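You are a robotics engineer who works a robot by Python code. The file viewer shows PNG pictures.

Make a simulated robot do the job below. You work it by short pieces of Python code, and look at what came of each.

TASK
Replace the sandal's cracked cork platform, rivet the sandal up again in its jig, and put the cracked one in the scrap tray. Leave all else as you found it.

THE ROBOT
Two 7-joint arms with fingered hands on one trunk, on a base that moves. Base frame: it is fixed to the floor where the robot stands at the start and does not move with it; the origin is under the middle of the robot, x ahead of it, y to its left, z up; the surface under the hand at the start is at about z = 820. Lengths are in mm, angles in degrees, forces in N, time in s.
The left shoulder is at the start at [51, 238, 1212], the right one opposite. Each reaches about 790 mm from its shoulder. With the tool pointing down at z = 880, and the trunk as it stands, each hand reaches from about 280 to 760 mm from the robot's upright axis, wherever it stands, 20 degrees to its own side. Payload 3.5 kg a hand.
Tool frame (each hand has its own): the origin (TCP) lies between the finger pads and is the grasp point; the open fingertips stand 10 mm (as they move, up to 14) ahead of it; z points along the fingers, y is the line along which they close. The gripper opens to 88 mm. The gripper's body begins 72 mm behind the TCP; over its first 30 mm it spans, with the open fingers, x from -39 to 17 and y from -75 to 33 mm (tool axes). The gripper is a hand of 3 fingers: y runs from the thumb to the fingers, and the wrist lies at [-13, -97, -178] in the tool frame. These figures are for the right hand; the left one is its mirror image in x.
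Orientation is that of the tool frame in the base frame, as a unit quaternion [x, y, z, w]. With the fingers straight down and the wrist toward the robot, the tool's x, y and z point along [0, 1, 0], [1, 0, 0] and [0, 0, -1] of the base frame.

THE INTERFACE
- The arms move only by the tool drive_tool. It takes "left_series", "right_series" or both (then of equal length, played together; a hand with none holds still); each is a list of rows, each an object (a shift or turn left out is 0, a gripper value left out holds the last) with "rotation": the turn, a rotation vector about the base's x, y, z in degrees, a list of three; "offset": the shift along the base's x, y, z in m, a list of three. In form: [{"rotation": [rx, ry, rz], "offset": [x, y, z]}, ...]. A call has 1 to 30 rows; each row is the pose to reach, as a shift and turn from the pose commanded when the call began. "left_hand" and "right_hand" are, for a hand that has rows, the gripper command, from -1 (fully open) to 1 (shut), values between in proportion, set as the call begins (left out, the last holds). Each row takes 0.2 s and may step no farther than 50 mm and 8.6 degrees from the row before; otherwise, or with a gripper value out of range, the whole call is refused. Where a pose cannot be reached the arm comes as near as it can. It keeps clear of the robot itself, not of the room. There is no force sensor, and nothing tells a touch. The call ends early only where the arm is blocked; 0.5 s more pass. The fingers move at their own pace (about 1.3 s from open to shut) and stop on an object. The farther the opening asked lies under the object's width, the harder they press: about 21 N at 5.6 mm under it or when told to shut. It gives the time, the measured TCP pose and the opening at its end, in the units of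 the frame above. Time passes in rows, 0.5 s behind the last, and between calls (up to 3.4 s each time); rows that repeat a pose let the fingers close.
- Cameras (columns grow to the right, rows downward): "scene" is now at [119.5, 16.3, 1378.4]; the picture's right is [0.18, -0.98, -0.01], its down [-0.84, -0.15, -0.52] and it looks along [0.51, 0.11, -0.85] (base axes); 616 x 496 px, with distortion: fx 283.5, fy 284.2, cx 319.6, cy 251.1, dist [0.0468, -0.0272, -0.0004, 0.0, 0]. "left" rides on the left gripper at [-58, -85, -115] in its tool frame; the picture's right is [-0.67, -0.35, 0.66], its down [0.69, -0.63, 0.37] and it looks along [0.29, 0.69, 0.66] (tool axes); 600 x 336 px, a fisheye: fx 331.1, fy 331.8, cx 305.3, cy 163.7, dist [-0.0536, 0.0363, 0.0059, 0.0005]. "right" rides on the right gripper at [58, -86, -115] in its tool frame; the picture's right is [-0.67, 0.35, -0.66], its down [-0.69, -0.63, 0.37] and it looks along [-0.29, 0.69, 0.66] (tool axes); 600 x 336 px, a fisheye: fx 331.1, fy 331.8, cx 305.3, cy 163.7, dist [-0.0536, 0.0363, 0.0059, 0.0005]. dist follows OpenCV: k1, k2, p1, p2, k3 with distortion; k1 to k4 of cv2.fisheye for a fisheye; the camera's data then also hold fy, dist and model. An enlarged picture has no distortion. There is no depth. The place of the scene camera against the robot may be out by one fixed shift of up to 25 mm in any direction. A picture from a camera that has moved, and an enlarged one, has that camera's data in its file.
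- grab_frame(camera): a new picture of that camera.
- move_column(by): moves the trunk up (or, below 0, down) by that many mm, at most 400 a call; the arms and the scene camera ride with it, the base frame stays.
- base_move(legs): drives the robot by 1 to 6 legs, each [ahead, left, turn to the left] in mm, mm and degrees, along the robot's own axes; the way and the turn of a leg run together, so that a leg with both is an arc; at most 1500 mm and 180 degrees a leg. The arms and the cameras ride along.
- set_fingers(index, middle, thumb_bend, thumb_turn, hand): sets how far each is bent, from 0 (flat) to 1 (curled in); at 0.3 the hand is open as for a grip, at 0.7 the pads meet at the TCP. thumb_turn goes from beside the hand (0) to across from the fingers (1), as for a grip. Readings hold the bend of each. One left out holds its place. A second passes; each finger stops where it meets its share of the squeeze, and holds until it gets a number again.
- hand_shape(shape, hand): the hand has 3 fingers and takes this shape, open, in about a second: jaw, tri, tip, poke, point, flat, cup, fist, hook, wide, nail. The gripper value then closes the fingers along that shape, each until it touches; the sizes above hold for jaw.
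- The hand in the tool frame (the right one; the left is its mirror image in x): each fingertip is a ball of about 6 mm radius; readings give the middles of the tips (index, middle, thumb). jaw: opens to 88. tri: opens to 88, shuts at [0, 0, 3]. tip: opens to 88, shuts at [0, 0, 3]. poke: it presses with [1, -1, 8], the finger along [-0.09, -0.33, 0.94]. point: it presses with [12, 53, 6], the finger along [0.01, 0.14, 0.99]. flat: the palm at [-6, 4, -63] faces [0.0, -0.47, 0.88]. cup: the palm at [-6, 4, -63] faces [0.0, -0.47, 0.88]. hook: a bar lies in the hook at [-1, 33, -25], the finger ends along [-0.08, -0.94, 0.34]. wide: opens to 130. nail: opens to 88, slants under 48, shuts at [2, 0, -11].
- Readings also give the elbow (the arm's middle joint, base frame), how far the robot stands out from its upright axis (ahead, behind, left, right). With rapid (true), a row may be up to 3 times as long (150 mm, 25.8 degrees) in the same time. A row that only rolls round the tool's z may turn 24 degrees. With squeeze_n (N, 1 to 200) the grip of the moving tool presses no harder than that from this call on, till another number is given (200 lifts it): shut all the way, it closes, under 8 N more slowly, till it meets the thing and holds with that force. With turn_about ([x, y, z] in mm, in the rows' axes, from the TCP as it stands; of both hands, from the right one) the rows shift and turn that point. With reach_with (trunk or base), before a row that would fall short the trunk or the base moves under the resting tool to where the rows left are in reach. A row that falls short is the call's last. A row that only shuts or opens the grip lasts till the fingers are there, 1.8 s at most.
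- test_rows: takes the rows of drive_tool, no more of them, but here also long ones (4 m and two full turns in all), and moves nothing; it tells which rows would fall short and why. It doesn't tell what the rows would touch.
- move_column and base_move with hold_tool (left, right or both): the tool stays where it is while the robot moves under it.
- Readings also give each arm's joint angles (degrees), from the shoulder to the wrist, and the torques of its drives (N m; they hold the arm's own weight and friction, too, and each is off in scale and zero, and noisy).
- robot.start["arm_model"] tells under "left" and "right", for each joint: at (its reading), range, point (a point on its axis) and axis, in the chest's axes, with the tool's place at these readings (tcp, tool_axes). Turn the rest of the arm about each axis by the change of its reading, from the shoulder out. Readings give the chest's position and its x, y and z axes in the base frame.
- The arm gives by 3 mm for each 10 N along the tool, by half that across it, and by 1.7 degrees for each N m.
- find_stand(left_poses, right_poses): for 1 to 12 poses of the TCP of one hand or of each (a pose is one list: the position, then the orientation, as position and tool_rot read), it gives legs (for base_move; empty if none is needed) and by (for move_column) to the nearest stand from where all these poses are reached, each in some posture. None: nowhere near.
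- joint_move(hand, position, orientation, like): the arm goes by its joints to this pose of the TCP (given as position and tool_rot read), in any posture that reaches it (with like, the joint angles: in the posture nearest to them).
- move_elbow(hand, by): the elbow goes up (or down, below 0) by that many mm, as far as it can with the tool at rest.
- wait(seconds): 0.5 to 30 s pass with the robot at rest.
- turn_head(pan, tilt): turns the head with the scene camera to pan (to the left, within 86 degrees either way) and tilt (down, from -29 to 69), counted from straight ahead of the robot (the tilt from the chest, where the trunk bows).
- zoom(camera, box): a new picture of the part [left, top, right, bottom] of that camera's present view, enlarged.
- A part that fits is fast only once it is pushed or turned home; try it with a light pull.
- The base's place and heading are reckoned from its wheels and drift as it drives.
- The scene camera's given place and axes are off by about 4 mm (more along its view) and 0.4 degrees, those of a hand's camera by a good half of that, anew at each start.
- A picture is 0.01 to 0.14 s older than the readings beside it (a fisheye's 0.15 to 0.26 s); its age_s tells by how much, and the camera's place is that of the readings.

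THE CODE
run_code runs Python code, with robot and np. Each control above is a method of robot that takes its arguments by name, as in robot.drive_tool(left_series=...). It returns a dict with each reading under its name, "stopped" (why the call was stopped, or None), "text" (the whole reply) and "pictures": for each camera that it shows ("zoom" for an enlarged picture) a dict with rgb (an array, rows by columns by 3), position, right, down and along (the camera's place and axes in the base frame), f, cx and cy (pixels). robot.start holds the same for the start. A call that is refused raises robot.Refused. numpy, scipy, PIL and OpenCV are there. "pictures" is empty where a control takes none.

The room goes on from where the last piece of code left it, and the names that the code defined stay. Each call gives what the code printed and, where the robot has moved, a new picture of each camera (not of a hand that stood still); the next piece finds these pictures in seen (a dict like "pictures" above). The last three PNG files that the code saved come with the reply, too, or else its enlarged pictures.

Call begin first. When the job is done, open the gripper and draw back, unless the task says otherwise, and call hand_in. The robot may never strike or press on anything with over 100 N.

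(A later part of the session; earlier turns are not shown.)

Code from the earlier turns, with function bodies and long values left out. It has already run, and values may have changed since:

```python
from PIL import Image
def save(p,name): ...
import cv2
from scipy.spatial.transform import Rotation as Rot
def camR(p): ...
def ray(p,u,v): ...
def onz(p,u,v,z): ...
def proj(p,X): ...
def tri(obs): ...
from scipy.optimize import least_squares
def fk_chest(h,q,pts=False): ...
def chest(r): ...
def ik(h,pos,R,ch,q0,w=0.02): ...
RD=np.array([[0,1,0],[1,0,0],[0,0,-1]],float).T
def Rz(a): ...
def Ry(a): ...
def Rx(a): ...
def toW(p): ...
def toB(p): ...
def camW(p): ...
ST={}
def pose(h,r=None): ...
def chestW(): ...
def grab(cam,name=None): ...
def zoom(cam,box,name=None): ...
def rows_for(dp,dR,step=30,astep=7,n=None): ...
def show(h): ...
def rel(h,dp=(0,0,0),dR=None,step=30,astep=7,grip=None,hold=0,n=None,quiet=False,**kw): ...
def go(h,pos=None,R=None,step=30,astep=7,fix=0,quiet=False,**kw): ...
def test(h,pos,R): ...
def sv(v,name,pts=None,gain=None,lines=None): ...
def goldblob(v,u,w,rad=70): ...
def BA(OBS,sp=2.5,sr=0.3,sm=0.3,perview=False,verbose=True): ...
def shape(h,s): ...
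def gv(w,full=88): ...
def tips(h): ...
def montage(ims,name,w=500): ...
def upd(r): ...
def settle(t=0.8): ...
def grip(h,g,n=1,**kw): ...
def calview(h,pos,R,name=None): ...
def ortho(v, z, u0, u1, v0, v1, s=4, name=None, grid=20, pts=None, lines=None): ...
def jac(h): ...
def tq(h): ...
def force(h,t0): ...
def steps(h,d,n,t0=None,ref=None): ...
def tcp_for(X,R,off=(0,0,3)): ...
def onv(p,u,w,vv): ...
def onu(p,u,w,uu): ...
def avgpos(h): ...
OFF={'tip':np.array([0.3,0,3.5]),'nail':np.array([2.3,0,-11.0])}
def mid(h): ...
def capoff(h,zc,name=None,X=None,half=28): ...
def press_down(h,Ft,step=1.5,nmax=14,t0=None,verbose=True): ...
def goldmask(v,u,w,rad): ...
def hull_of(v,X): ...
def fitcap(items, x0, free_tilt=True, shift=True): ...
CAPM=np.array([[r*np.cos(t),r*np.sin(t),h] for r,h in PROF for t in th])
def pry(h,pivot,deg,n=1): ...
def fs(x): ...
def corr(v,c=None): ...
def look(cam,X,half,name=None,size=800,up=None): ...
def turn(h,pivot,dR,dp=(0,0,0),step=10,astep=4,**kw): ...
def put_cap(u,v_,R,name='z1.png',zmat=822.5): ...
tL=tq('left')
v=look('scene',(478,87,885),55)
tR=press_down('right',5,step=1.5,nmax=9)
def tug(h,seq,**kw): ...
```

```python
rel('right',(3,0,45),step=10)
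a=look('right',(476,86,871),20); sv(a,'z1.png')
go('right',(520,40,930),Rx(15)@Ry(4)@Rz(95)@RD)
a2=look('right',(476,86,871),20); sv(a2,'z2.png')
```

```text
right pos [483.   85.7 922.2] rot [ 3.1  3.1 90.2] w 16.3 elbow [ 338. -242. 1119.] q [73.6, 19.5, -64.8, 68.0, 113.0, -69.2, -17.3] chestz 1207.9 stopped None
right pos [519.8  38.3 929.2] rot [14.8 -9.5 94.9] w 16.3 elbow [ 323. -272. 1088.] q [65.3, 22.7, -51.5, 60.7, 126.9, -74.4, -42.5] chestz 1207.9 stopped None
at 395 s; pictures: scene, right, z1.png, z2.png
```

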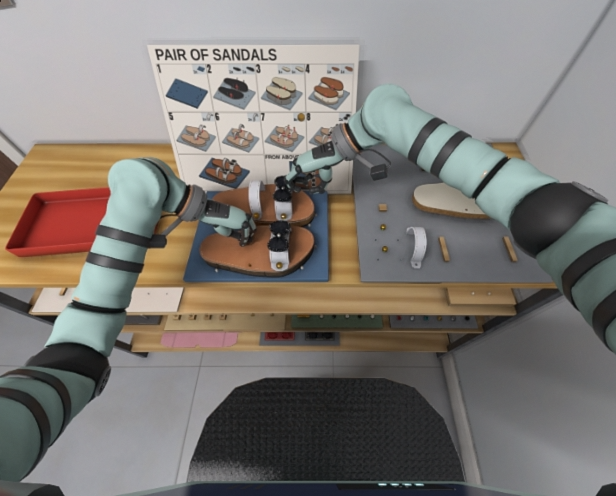

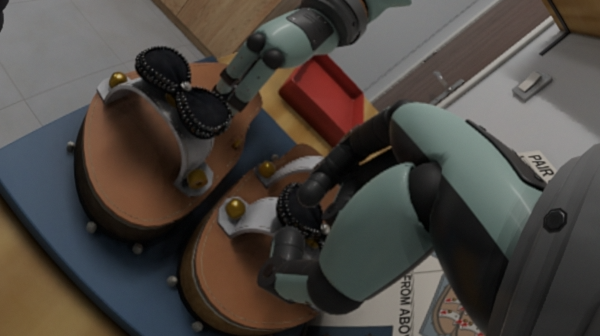

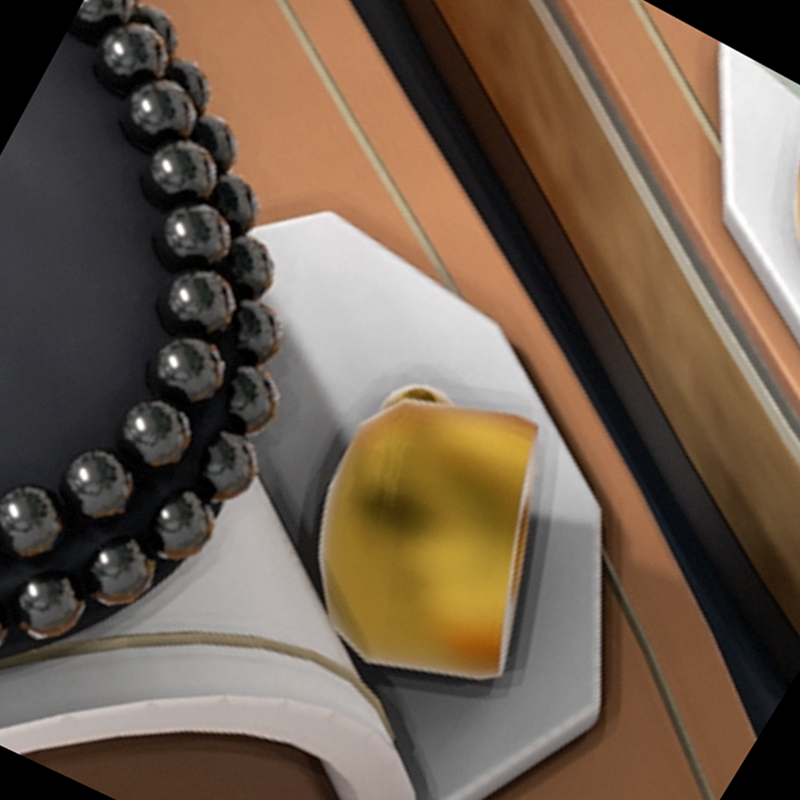

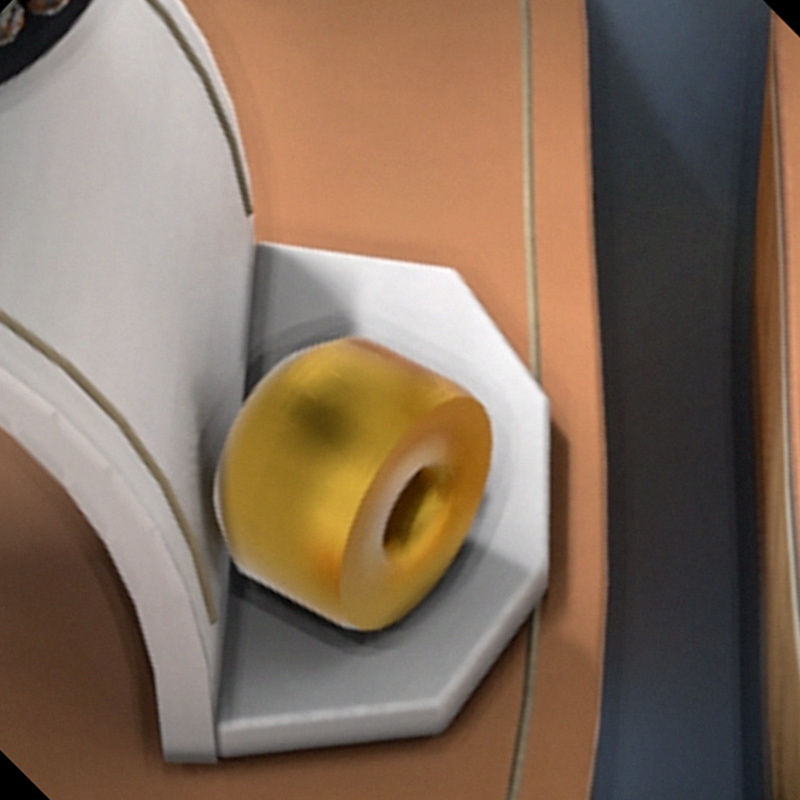

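```python
def fitcap2(items,c0,ax0):
    ax0=np.array(ax0,float); ax0/=np.linalg.norm(ax0)
    R0=Rot.align_vectors([ax0],[[0,0,1]])[0].as_matrix()
    def RR(x): return R0@Rot.from_rotvec(np.radians([x[3],x[4],0])).as_matrix()
    def model(x): return (CAPM-[0,0,4.3])@RR(x).T+x[:3]
    def f(x):
        X=model(x); res=[]
        for v,c in items:
            h=hull_of(v,X); sc=np.linalg.norm(x[:3]-v['position'])/v['f']
            res+= [cv2.pointPolygonTest(h,(float(p[0]),float(p[1])),True)*sc+0.1 for p in c[::max(1,len(c)//70)]]
        return np.array(res)
    s=least_squares(f,np.r_[c0,0,0],x_scale=[1,1,1,8,8],loss='soft_l1',f_scale=0.15,jac=lambda x:np.array([(f(x+d)-f(x-d))/(2*d.sum()) for d in np.diag([.05,.05,.05,.5,.5])]).T)
    return s.x[:3],RR(s.x)[:,2],model(s.x),np.median(np.abs(s.fun))
def overlay(v,X,n):
    sv(v,n); im=np.asarray(Image.open(n)).copy(); cv2.polylines(im,[np.round(hull_of(v,X)).astype(np.int32)],True,(0,255,255),1); Image.fromarray(im).save(n)
c1=np.array([(403,404),(362,425),(333,475),(320,540),(327,610),(365,665),(430,672),(497,678),(515,600),(530,500),(537,427),(470,412)],float)
c2=np.array([(345,338),(290,362),(245,405),(215,480),(238,565),(300,603),(360,631),(410,608),(465,540),(492,450),(475,398),(410,365)],float)
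cc,axc,X,e=fitcap2([(a,c1),(a2,c2)],(475,79,873),(-.8,.57,0)); print(cc,axc,e)
overlay(a,X,'a0.png'); overlay(a2,X,'a1.png'); montage(['a0.png','a1.png'],'z1.png',700)
for n,o in dict(k1=[(a,330,212),(a2,453,268)],k2=[(a,498,326),(a2,547,398)],k3=[(a,601,505),(a2,546,568)],k4=[(a,599,706),(a2,440,700)]).items(): print(n,*tri(o))
zt=tri([(a,599,706),(a2,440,700)])[0][2]
print('arch corners',onz(a2,256,242,zt),onz(a2,219,722,zt),'post tip',onz(a,417,402,zt+4.6))
```

```text
[473.29  77.34 873.65] [-0.8   0.59  0.  ] 0.10516907110744261
k1 [478.46  99.15 868.22] [0.17 0.17]
k2 [483.31  89.21 868.11] [0.18 0.18]
k3 [483.36  77.95 867.24] [0.02 0.02]
k4 [478.08  67.83 868.26] [0.16 0.16]
arch corners [468.14 101.2  868.26] [467.81  66.36 868.26] post tip [476.26  84.54 872.86]
at 395 s; pictures: a0.png, a1.png, z1.png
```

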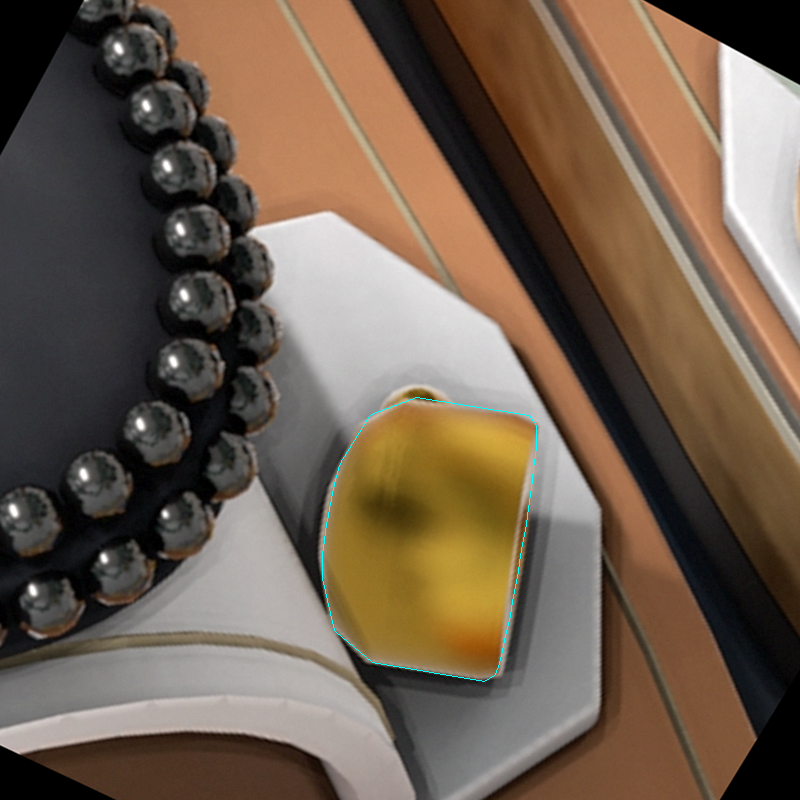

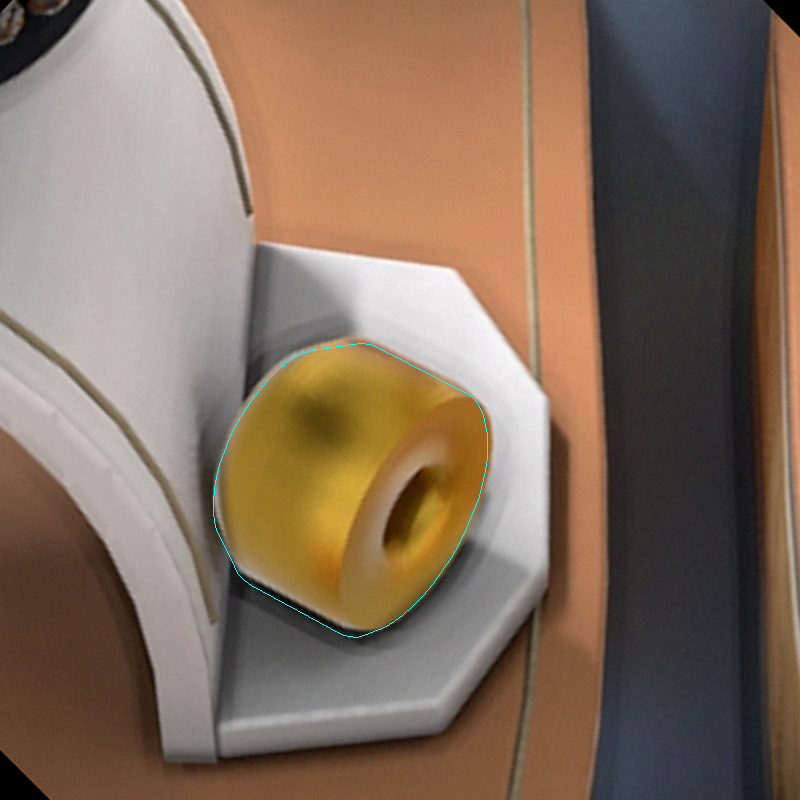

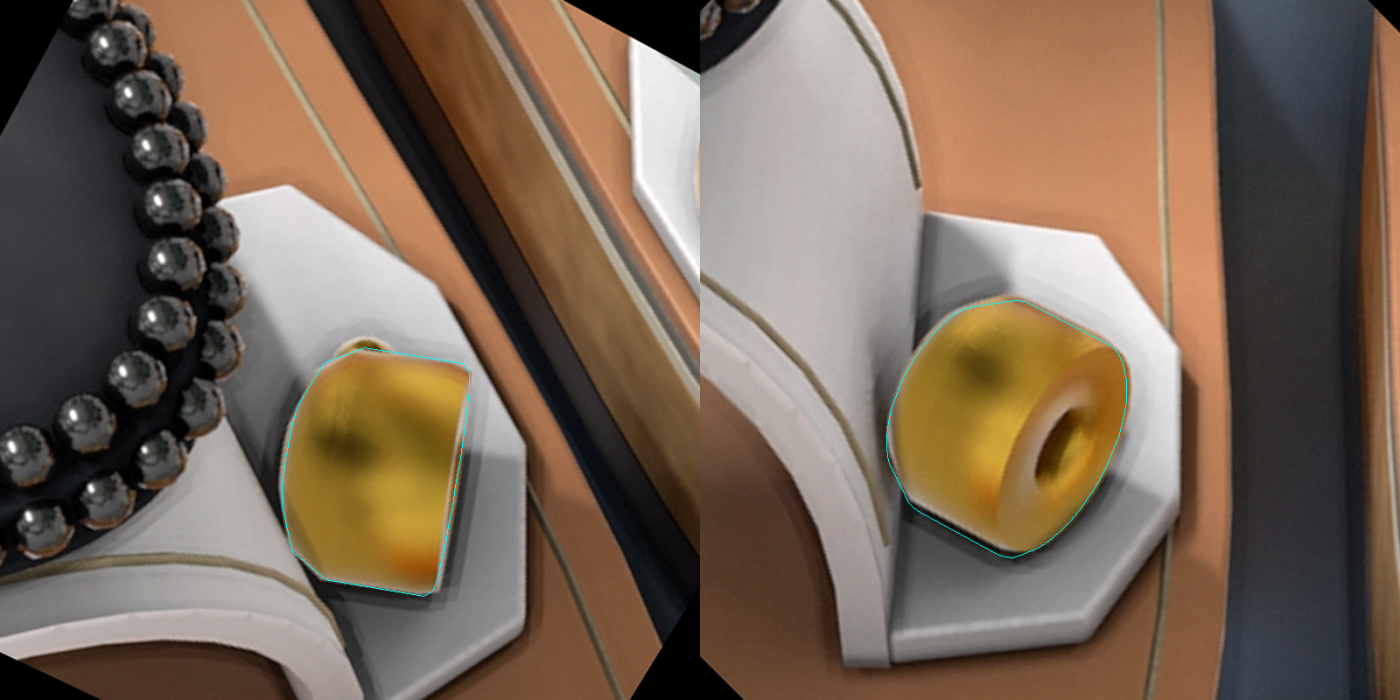

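```python
RS=Rx(10)@Ry(5)@Rz(90)@RD
go('right',(490,60,965),RS)
shape('right','tip'); grip('right',gv(21),squeeze_n=2)
go('right',tcp_for((478,77,925),RS,OFF['tip']),RS)
go('right',tcp_for((476,77,892),RS,OFF['tip']),RS,step=8,fix=1)
a=look('right',(474,77,880),26); sv(a,'z1.png',pts=np.r_[tips('right')[[0,2]],[cc]]); print(mid('right'))
```

```text
right pos [490.5  60.5 966.9] rot [11.8 -3.9 89.7] w 16.3 elbow [ 336. -287. 1119.] q [70.8, 27.4, -59.2, 74.8, 120.5, -67.3, -22.6] chestz 1204.9 stopped None
tip 80.8 [0.31, 0.93, 0.34, 0.98] [[0.0, 47.1, 1.8], [-6.6, -3.9, -39.5], [1.4, -47.2, 2.4]]
grip 0.523 w 22.7 [0.6, 0.93, 0.6, 1.0] [[1.2, 17.4, 3.6], [-7.3, -3.8, -39.0], [0.4, -18.2, 2.2]] [488.9  60.5 967. ]
right pos [477.4  77.2 926.2] rot [11.8 -4.  90.5] w 22.7 elbow [ 328. -275. 1097.] q [67.5, 23.7, -60.3, 72.8, 116.5, -64.1, -25.7] chestz 1204.9 stopped None
right pos [476.2  76.5 894.5] rot [11.6 -3.9 89.9] w 22.7 elbow [ 324. -269. 1080.] q [64.7, 21.8, -60.8, 70.2, 114.1, -62.2, -28.7] chestz 1204.9 stopped None
[475.67  77.1  891.29]
at 403 s; pictures: scene, right, z1.png
```

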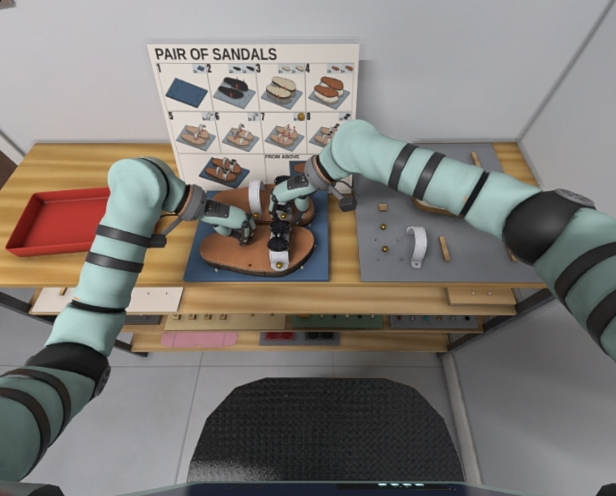

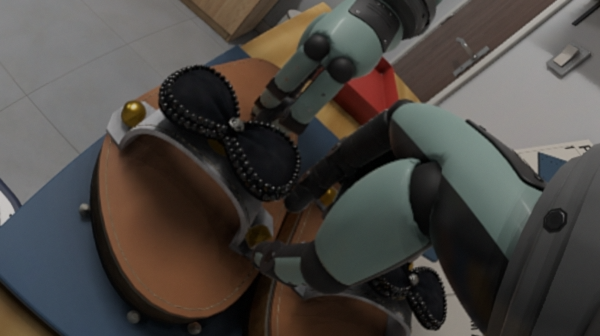

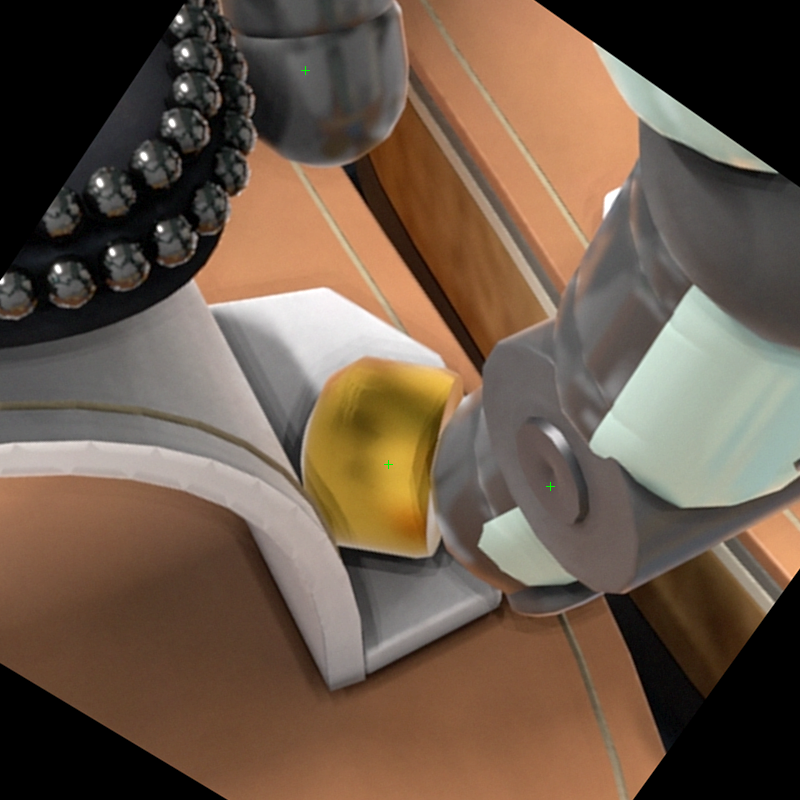

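```python
rel('right',(-1.2,0.3,-9),step=4,hold=1); tR=tq('right')
steps('right',(0,0,-1.5),4,t0=tR)
a=look('right',(474,77,875),22); sv(a,'z1.png',pts=np.r_[tips('right')[[0,2]],[cc]]); print(mid('right'))
```

```text
right pos [475.2  77.4 885.1] rot [11.6 -3.9 89.9] w 22.7 elbow [ 320. -265. 1076.] q [63.9, 21.1, -60.8, 69.1, 113.8, -61.9, -29.9] chestz 1204.9 stopped None
0 pos [476.5  76.9 883.6] lag [ 1.4 -0.4  0. ] F [ 0.2 -0.3  0.6] w 22.7 tips [1.2, 17.4, 3.6] [0.4, -18.2, 2.2] dT [-0.16 -0.13 -0.27  0.16 -0.02 -0.03 -0.03]
1 pos [476.1  78.  883.4] lag [1.  0.6 1.3] F [0.1 0.2 0.1] w 22.7 tips [1.2, 17.4, 3.6] [0.4, -18.2, 2.2] dT [-0.3   0.34 -0.11  0.16 -0.01 -0.03 -0.02]
2 pos [475.2  77.6 880.5] lag [ 0.   0.2 -0.1] F [ 0.2 -0.2  0.4] w 22.7 tips [1.2, 17.4, 3.6] [0.4, -18.2, 2.2] dT [-0.18 -0.19 -0.14  0.09  0.   -0.03 -0.01]
3 pos [474.3  77.4 879.7] lag [-0.9 -0.   0.6] F [ 0.3 -0.   0.2] w 22.7 tips [1.2, 17.4, 3.6] [0.4, -18.2, 2.2] dT [-0.2  -0.03 -0.17  0.06  0.01 -0.04  0.03]
[473.77  77.86 876.29]
at 406 s; pictures: scene, right, z1.png
```

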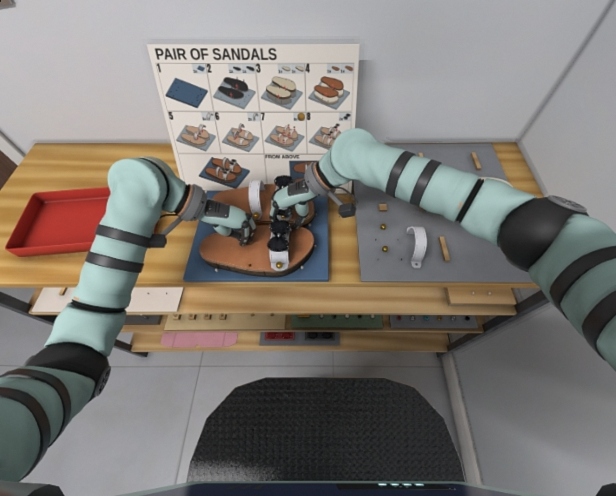

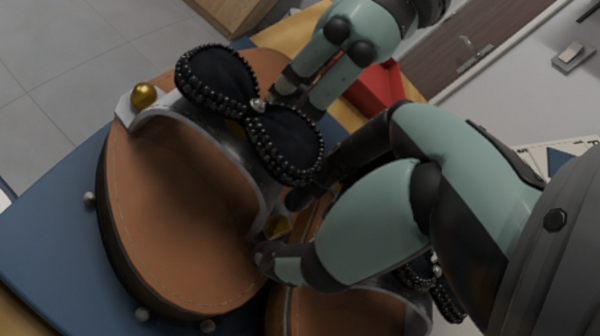

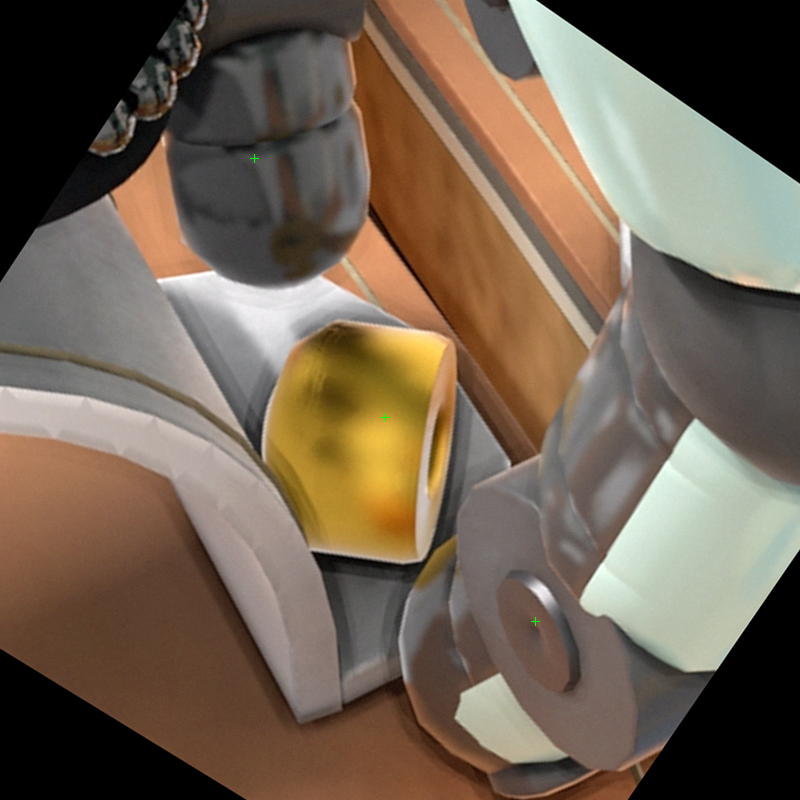

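```python
rel('right',(-0.4,0,-0.6),hold=1,quiet=True)
grip('right',1,squeeze_n=2); print(force('right',tR).round(1))
a=look('right',(474,77,875),20,'a0.png')
rel('right',(0.5,-0.5,4),step=2,quiet=True); print(ST['right_gripper_width'],ST['right_fingertips'])
a=look('right',(474,77,878),20,'a1.png'); print(ST['right_gripper_width'],ST['right_fingertips'])
montage(['a0.png','a1.png'],'z1.png',700)
```

```text
grip 1 w 9.8 [0.65, 0.95, 0.65, 1.0] [[1.1, 9.4, 4.1], [-7.6, -2.9, -41.1], [0.6, -11.5, 1.8]] [475.6  76.  879.4]
[ 0.4 -0.1  0.8]
10.7 [[1.3, 8.8, 3.1], [-6.8, -2.6, -42.3], [0.1, -12.0, 1.9]]
9.3 [[1.3, 8.8, 3.1], [-6.8, -2.6, -42.3], [0.1, -12.0, 1.9]]
at 413 s; pictures: scene, right, a0.png, a1.png, z1.png
```

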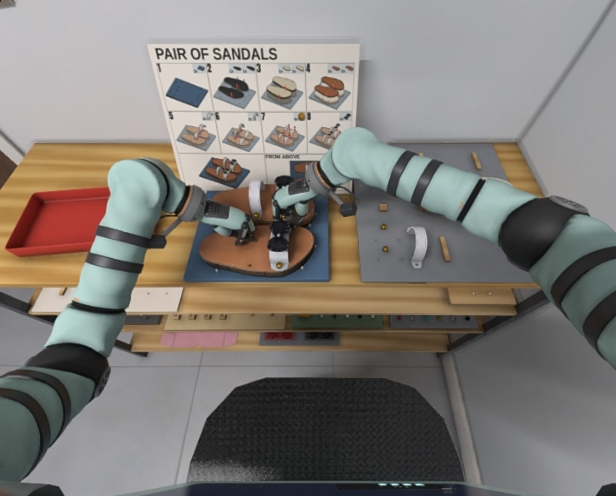

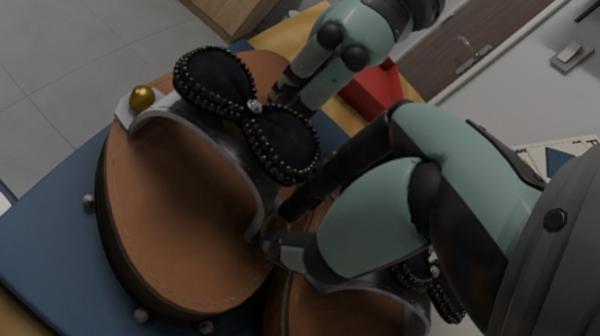

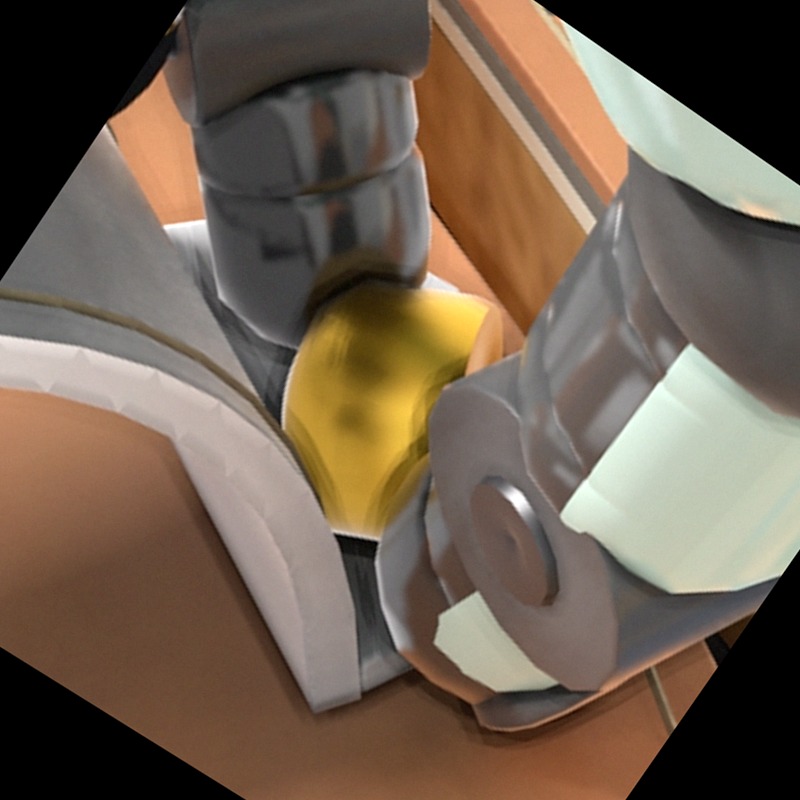

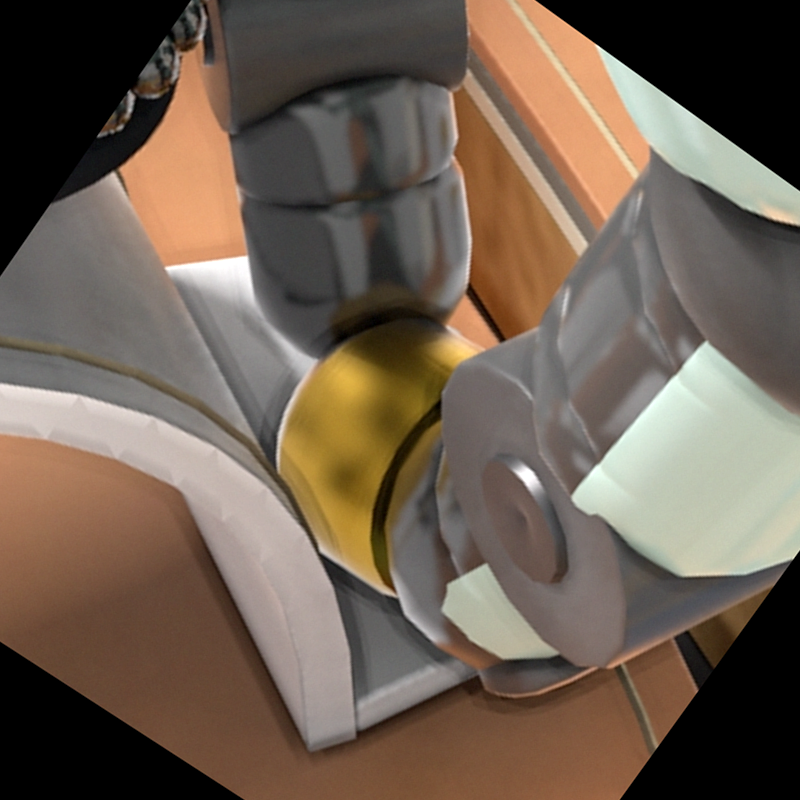

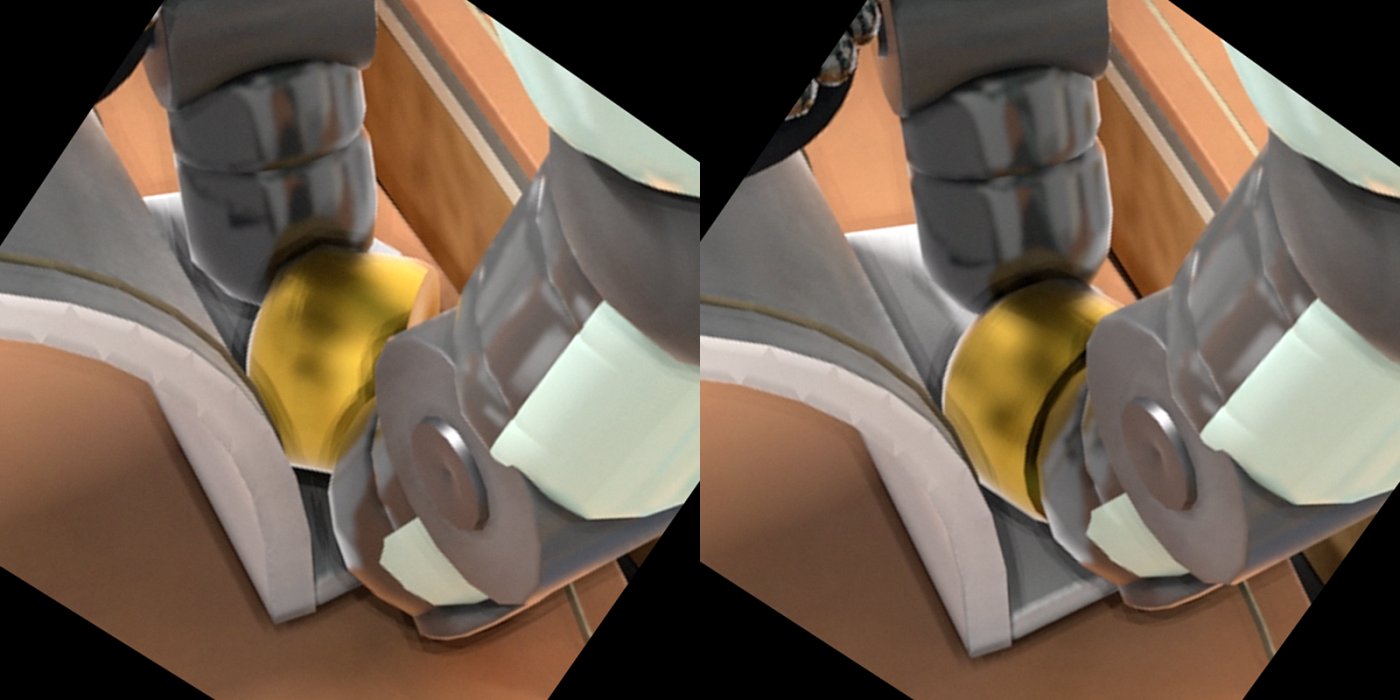

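```python
rel('right',(0,0,-2),hold=1,quiet=True)
grip('right',gv(22))
a=look('right',(474,77,875),22); sv(a,'z1.png')
rel('right',(3,0,30),step=6,quiet=True)
a=look('right',(474,77,873),20); sv(a,'z2.png')
go('right',(520,40,935),Rx(15)@Ry(4)@Rz(95)@RD) if False else None
```

```text
grip 0.5 w 24.1 [0.6, 0.93, 0.59, 1.0] [[-0.7, 16.8, 3.1], [-6.1, -2.7, -40.1], [0.0, -16.8, 2.8]] [476.6  75.8 880.7]
at 425 s; pictures: scene, right, z1.png, z2.png
```

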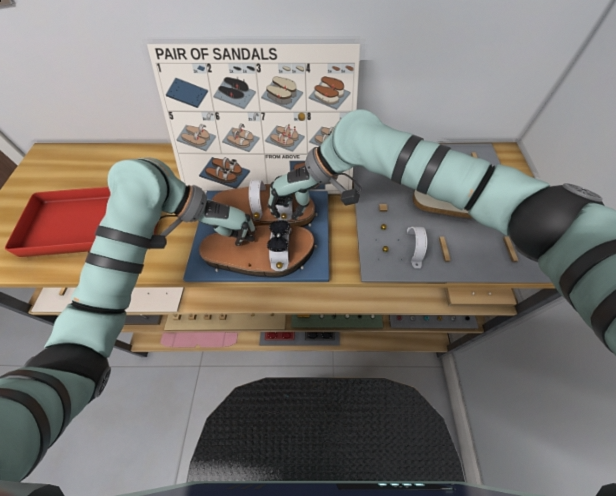

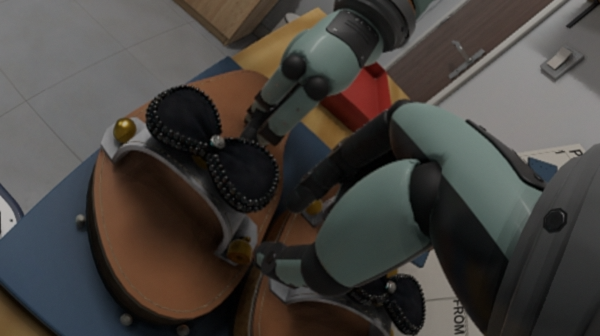

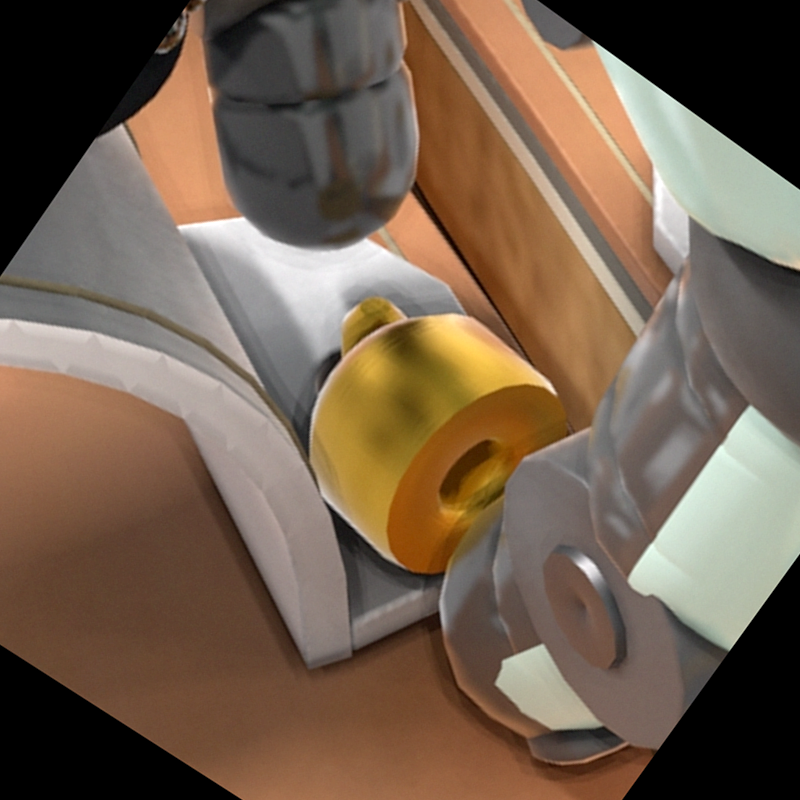

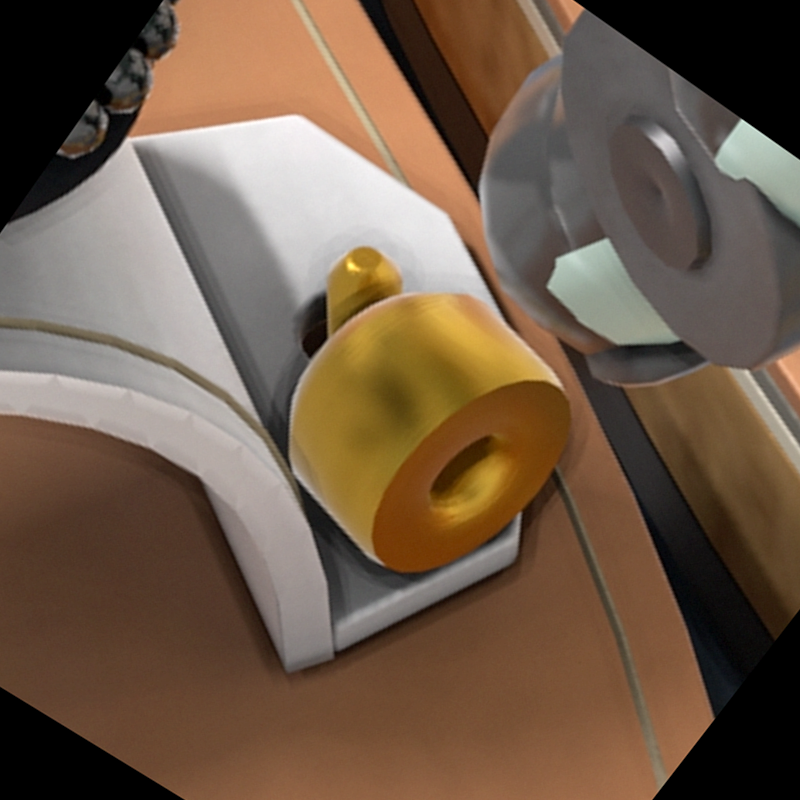

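```python
pt=onz(a,362,258,867.3+5.5); print('post tip',pt,'tab corner',onz(a,335,628,867.3),onz(a,519,538,867.3),onz(a,300,116,867.3))
Xb=onz(a,471,476,867.3+6.5); print('base centre',Xb)
r1=onz(a,385,558,867.3+6.5); r2=onz(a,560,392,867.3+6.5); print(r1,r2)
c1=np.array([(400,294),(460,295),(510,335),(555,378),(571,420),(555,470),(510,525),(450,563),(410,572),(380,560),(335,520),(297,478),(290,430),(305,378),(345,325)],float)
cc,axc,X,e=fitcap2([(a,c1)],Xb+[0,4.3,0],(0,1,0)); print(cc,axc,e)
o=a['position']; cc=o+(cc-o)*(873.8-o[2])/(cc[2]-o[2]); print(cc)
```

```text
post tip [475.88  86.47 872.8 ] tab corner [467.29  68.96 867.3 ] [477.93  70.55 867.3 ] [478.37 101.92 867.3 ]
base centre [475.19  70.55 873.8 ]
[469.43  67.58 873.8 ] [481.36  73.7  873.8 ]
[475.55  78.01 869.21] [-0.2   0.97 -0.12] 0.0909074486711352
[474.14  74.67 873.8 ]
at 425 s; pictures: none, as the robot has not moved
```

```python
RS=Rz(9)@Rx(13)@Ry(4)@Rz(90)@RD
grip('right',gv(17),squeeze_n=2)
go('right',tcp_for((476.5,75.3,905),RS,OFF['tip']),RS,step=8)
go('right',tcp_for((475,75.3,886),RS,OFF['tip']),RS,step=6,fix=1)
a=look('right',(474,75,877),22); sv(a,'z1.png',pts=np.r_[tips('right')[[0,2]],[cc]]); print(mid('right'))
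```

```text
grip 0.614 w 15.9 [0.62, 0.93, 0.64, 1.0] [[0.1, 14.1, 3.6], [-7.4, -2.3, -39.4], [0.1, -15.3, 3.6]] [477.6  76.4 910. ]
right pos [477.6  75.6 908.8] rot [14.2 -6.7 99.4] w 15.9 elbow [ 325. -260. 1077.] q [64.6, 19.9, -56.1, 65.0, 123.7, -72.0, -40.2] chestz 1206.4 stopped None
right pos [475.8  74.3 889.6] rot [14.1 -6.  98.9] w 15.9 elbow [ 319. -256. 1071.] q [63.3, 18.7, -56.4, 63.0, 122.6, -71.3, -41.6] chestz 1206.4 stopped None
[475.17  74.98 886.22]
at 436 s; pictures: scene, right, z1.png
```

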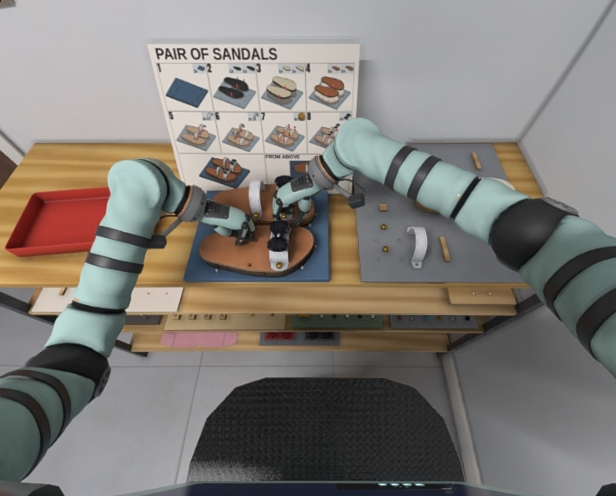

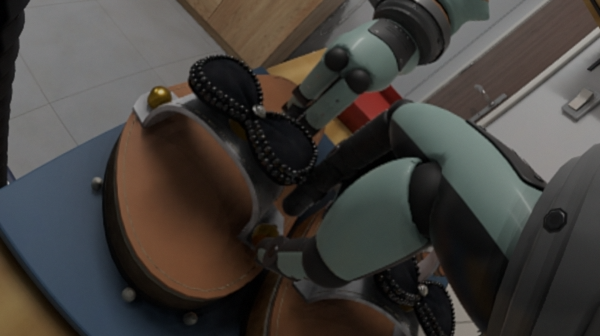

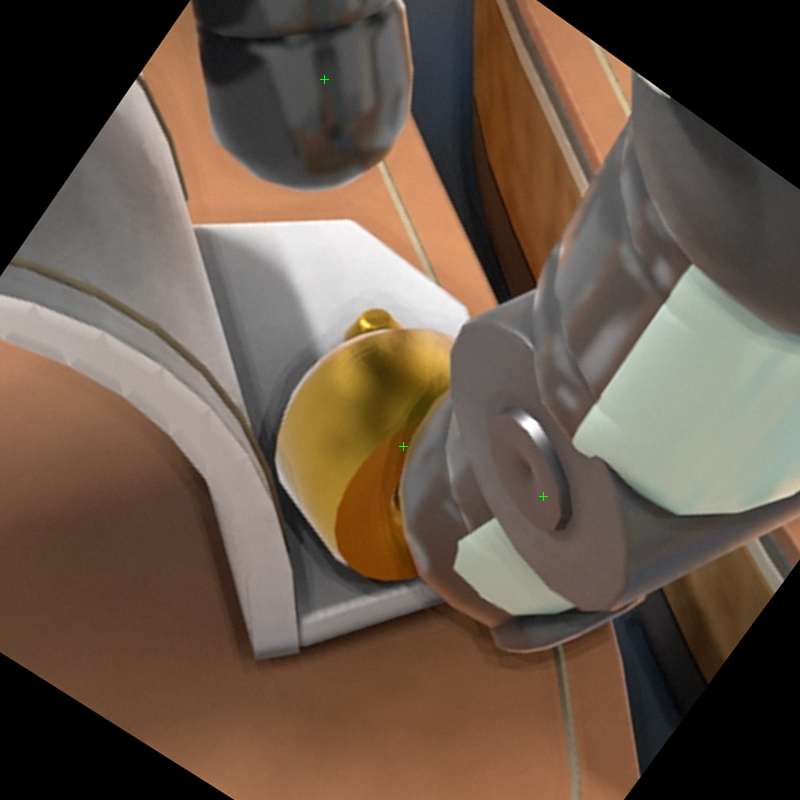

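```python
rel('right',(-0.7,0,-5),step=3,hold=1); tR=tq('right')
steps('right',(0,0,-1.3),4,t0=tR)
a=look('right',(474,75,875),20); sv(a,'a0.png',pts=np.r_[tips('right')[[0,2]],[cc]]); print(mid('right'))
```

```text
right pos [474.5  75.2 884. ] rot [14.  -5.9 98.9] w 15.9 elbow [ 314. -253. 1068.] q [62.8, 18.3, -56.5, 62.5, 122.3, -71.0, -42.2] chestz 1206.4 stopped None
0 pos [474.1  74.6 883. ] lag [-0.4 -0.6  0.3] F [-0.2 -0.4  0.4] w 15.9 tips [0.1, 14.1, 3.6] [0.1, -15.3, 3.6] dT [-0.01  0.05 -0.19  0.02 -0.03  0.04  0.01]
1 pos [475.6  74.6 881.4] lag [ 1.1 -0.5 -0. ] F [-0.4 -0.3  0.6] w 15.9 tips [0.1, 14.1, 3.6] [0.1, -15.3, 3.6] dT [-0.51  0.79 -0.28  0.37 -0.1   0.08  0.03]
2 pos [476.2  74.4 881.3] lag [ 1.7 -0.7  1.2] F [-0.2 -0.5  0.7] w 15.9 tips [0.1, 14.1, 3.6] [0.1, -15.3, 3.6] dT [-0.34  0.25 -0.25  0.34 -0.08  0.06  0.05]
3 pos [474.7  75.3 879.1] lag [0.2 0.1 0.3] F [ 0.1 -0.8  1.9] w 15.9 tips [0.1, 14.1, 3.6] [0.1, -15.3, 3.6] dT [-0.48  0.61 -1.13  0.33 -0.15  0.    0.06]
[474.01  76.04 875.22]
at 445 s; pictures: scene, right, a0.png
```

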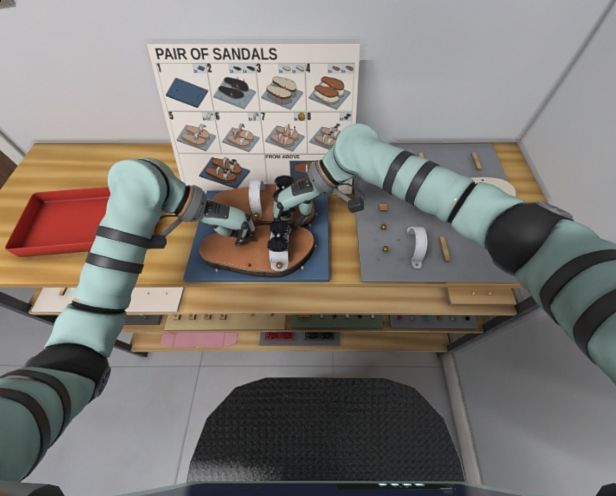

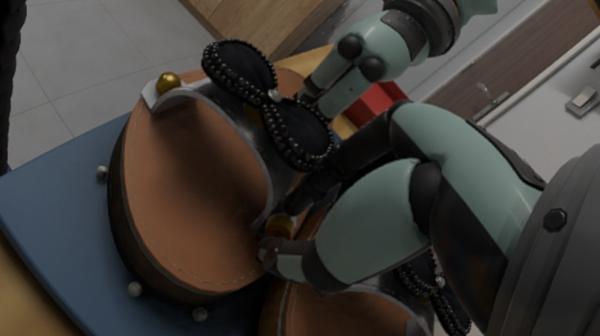

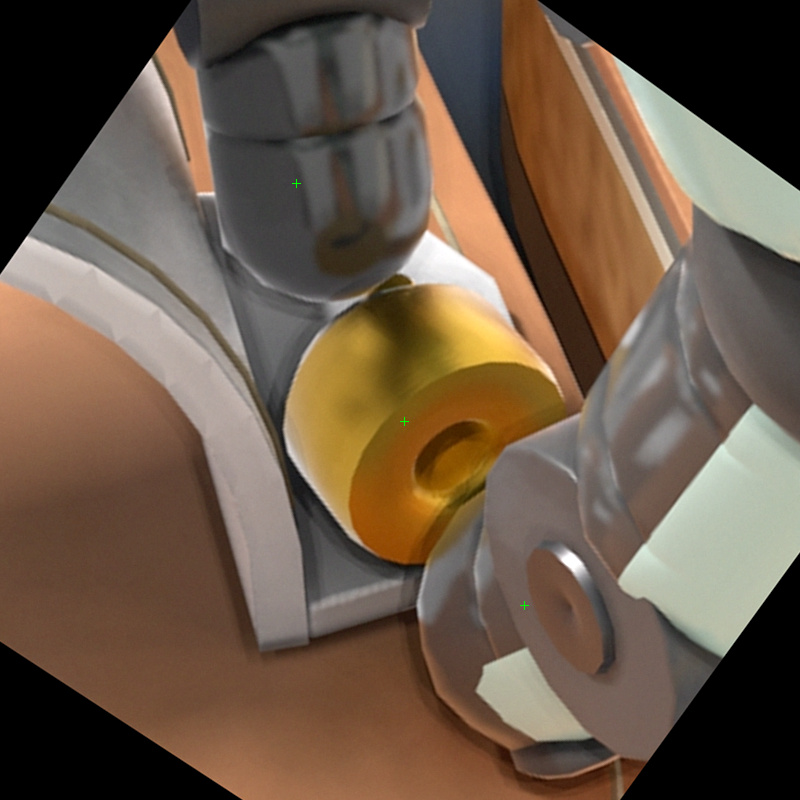

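```python
grip('right',1,squeeze_n=2.5); print(force('right',tR).round(1))
a=look('right',(474,75,875),20,'a0.png')
rel('right',(0,-0.5,4),step=2,quiet=True); print(ST['right_gripper_width'],ST['right_fingertips'])
a=look('right',(474,75,875),20,'a1.png'); print(ST['right_gripper_width'],ST['right_fingertips'])
montage(['a0.png','a1.png'],'z1.png',700)
```

```text
grip 1 w 3.9 [0.64, 0.95, 0.69, 1.0] [[1.0, 10.8, 4.9], [-7.0, -2.3, -42.2], [-0.6, -7.9, 2.4]] [474.6  75.4 879.2]
[-0.5  0.   2.7]
3.2 [[1.1, 10.5, 4.1], [-7.0, -2.3, -42.2], [-0.6, -7.9, 2.4]]
3.2 [[1.1, 10.5, 4.1], [-7.0, -2.3, -42.2], [-0.6, -7.9, 2.4]]
at 453 s; pictures: scene, right, a0.png, a1.png, z1.png
```

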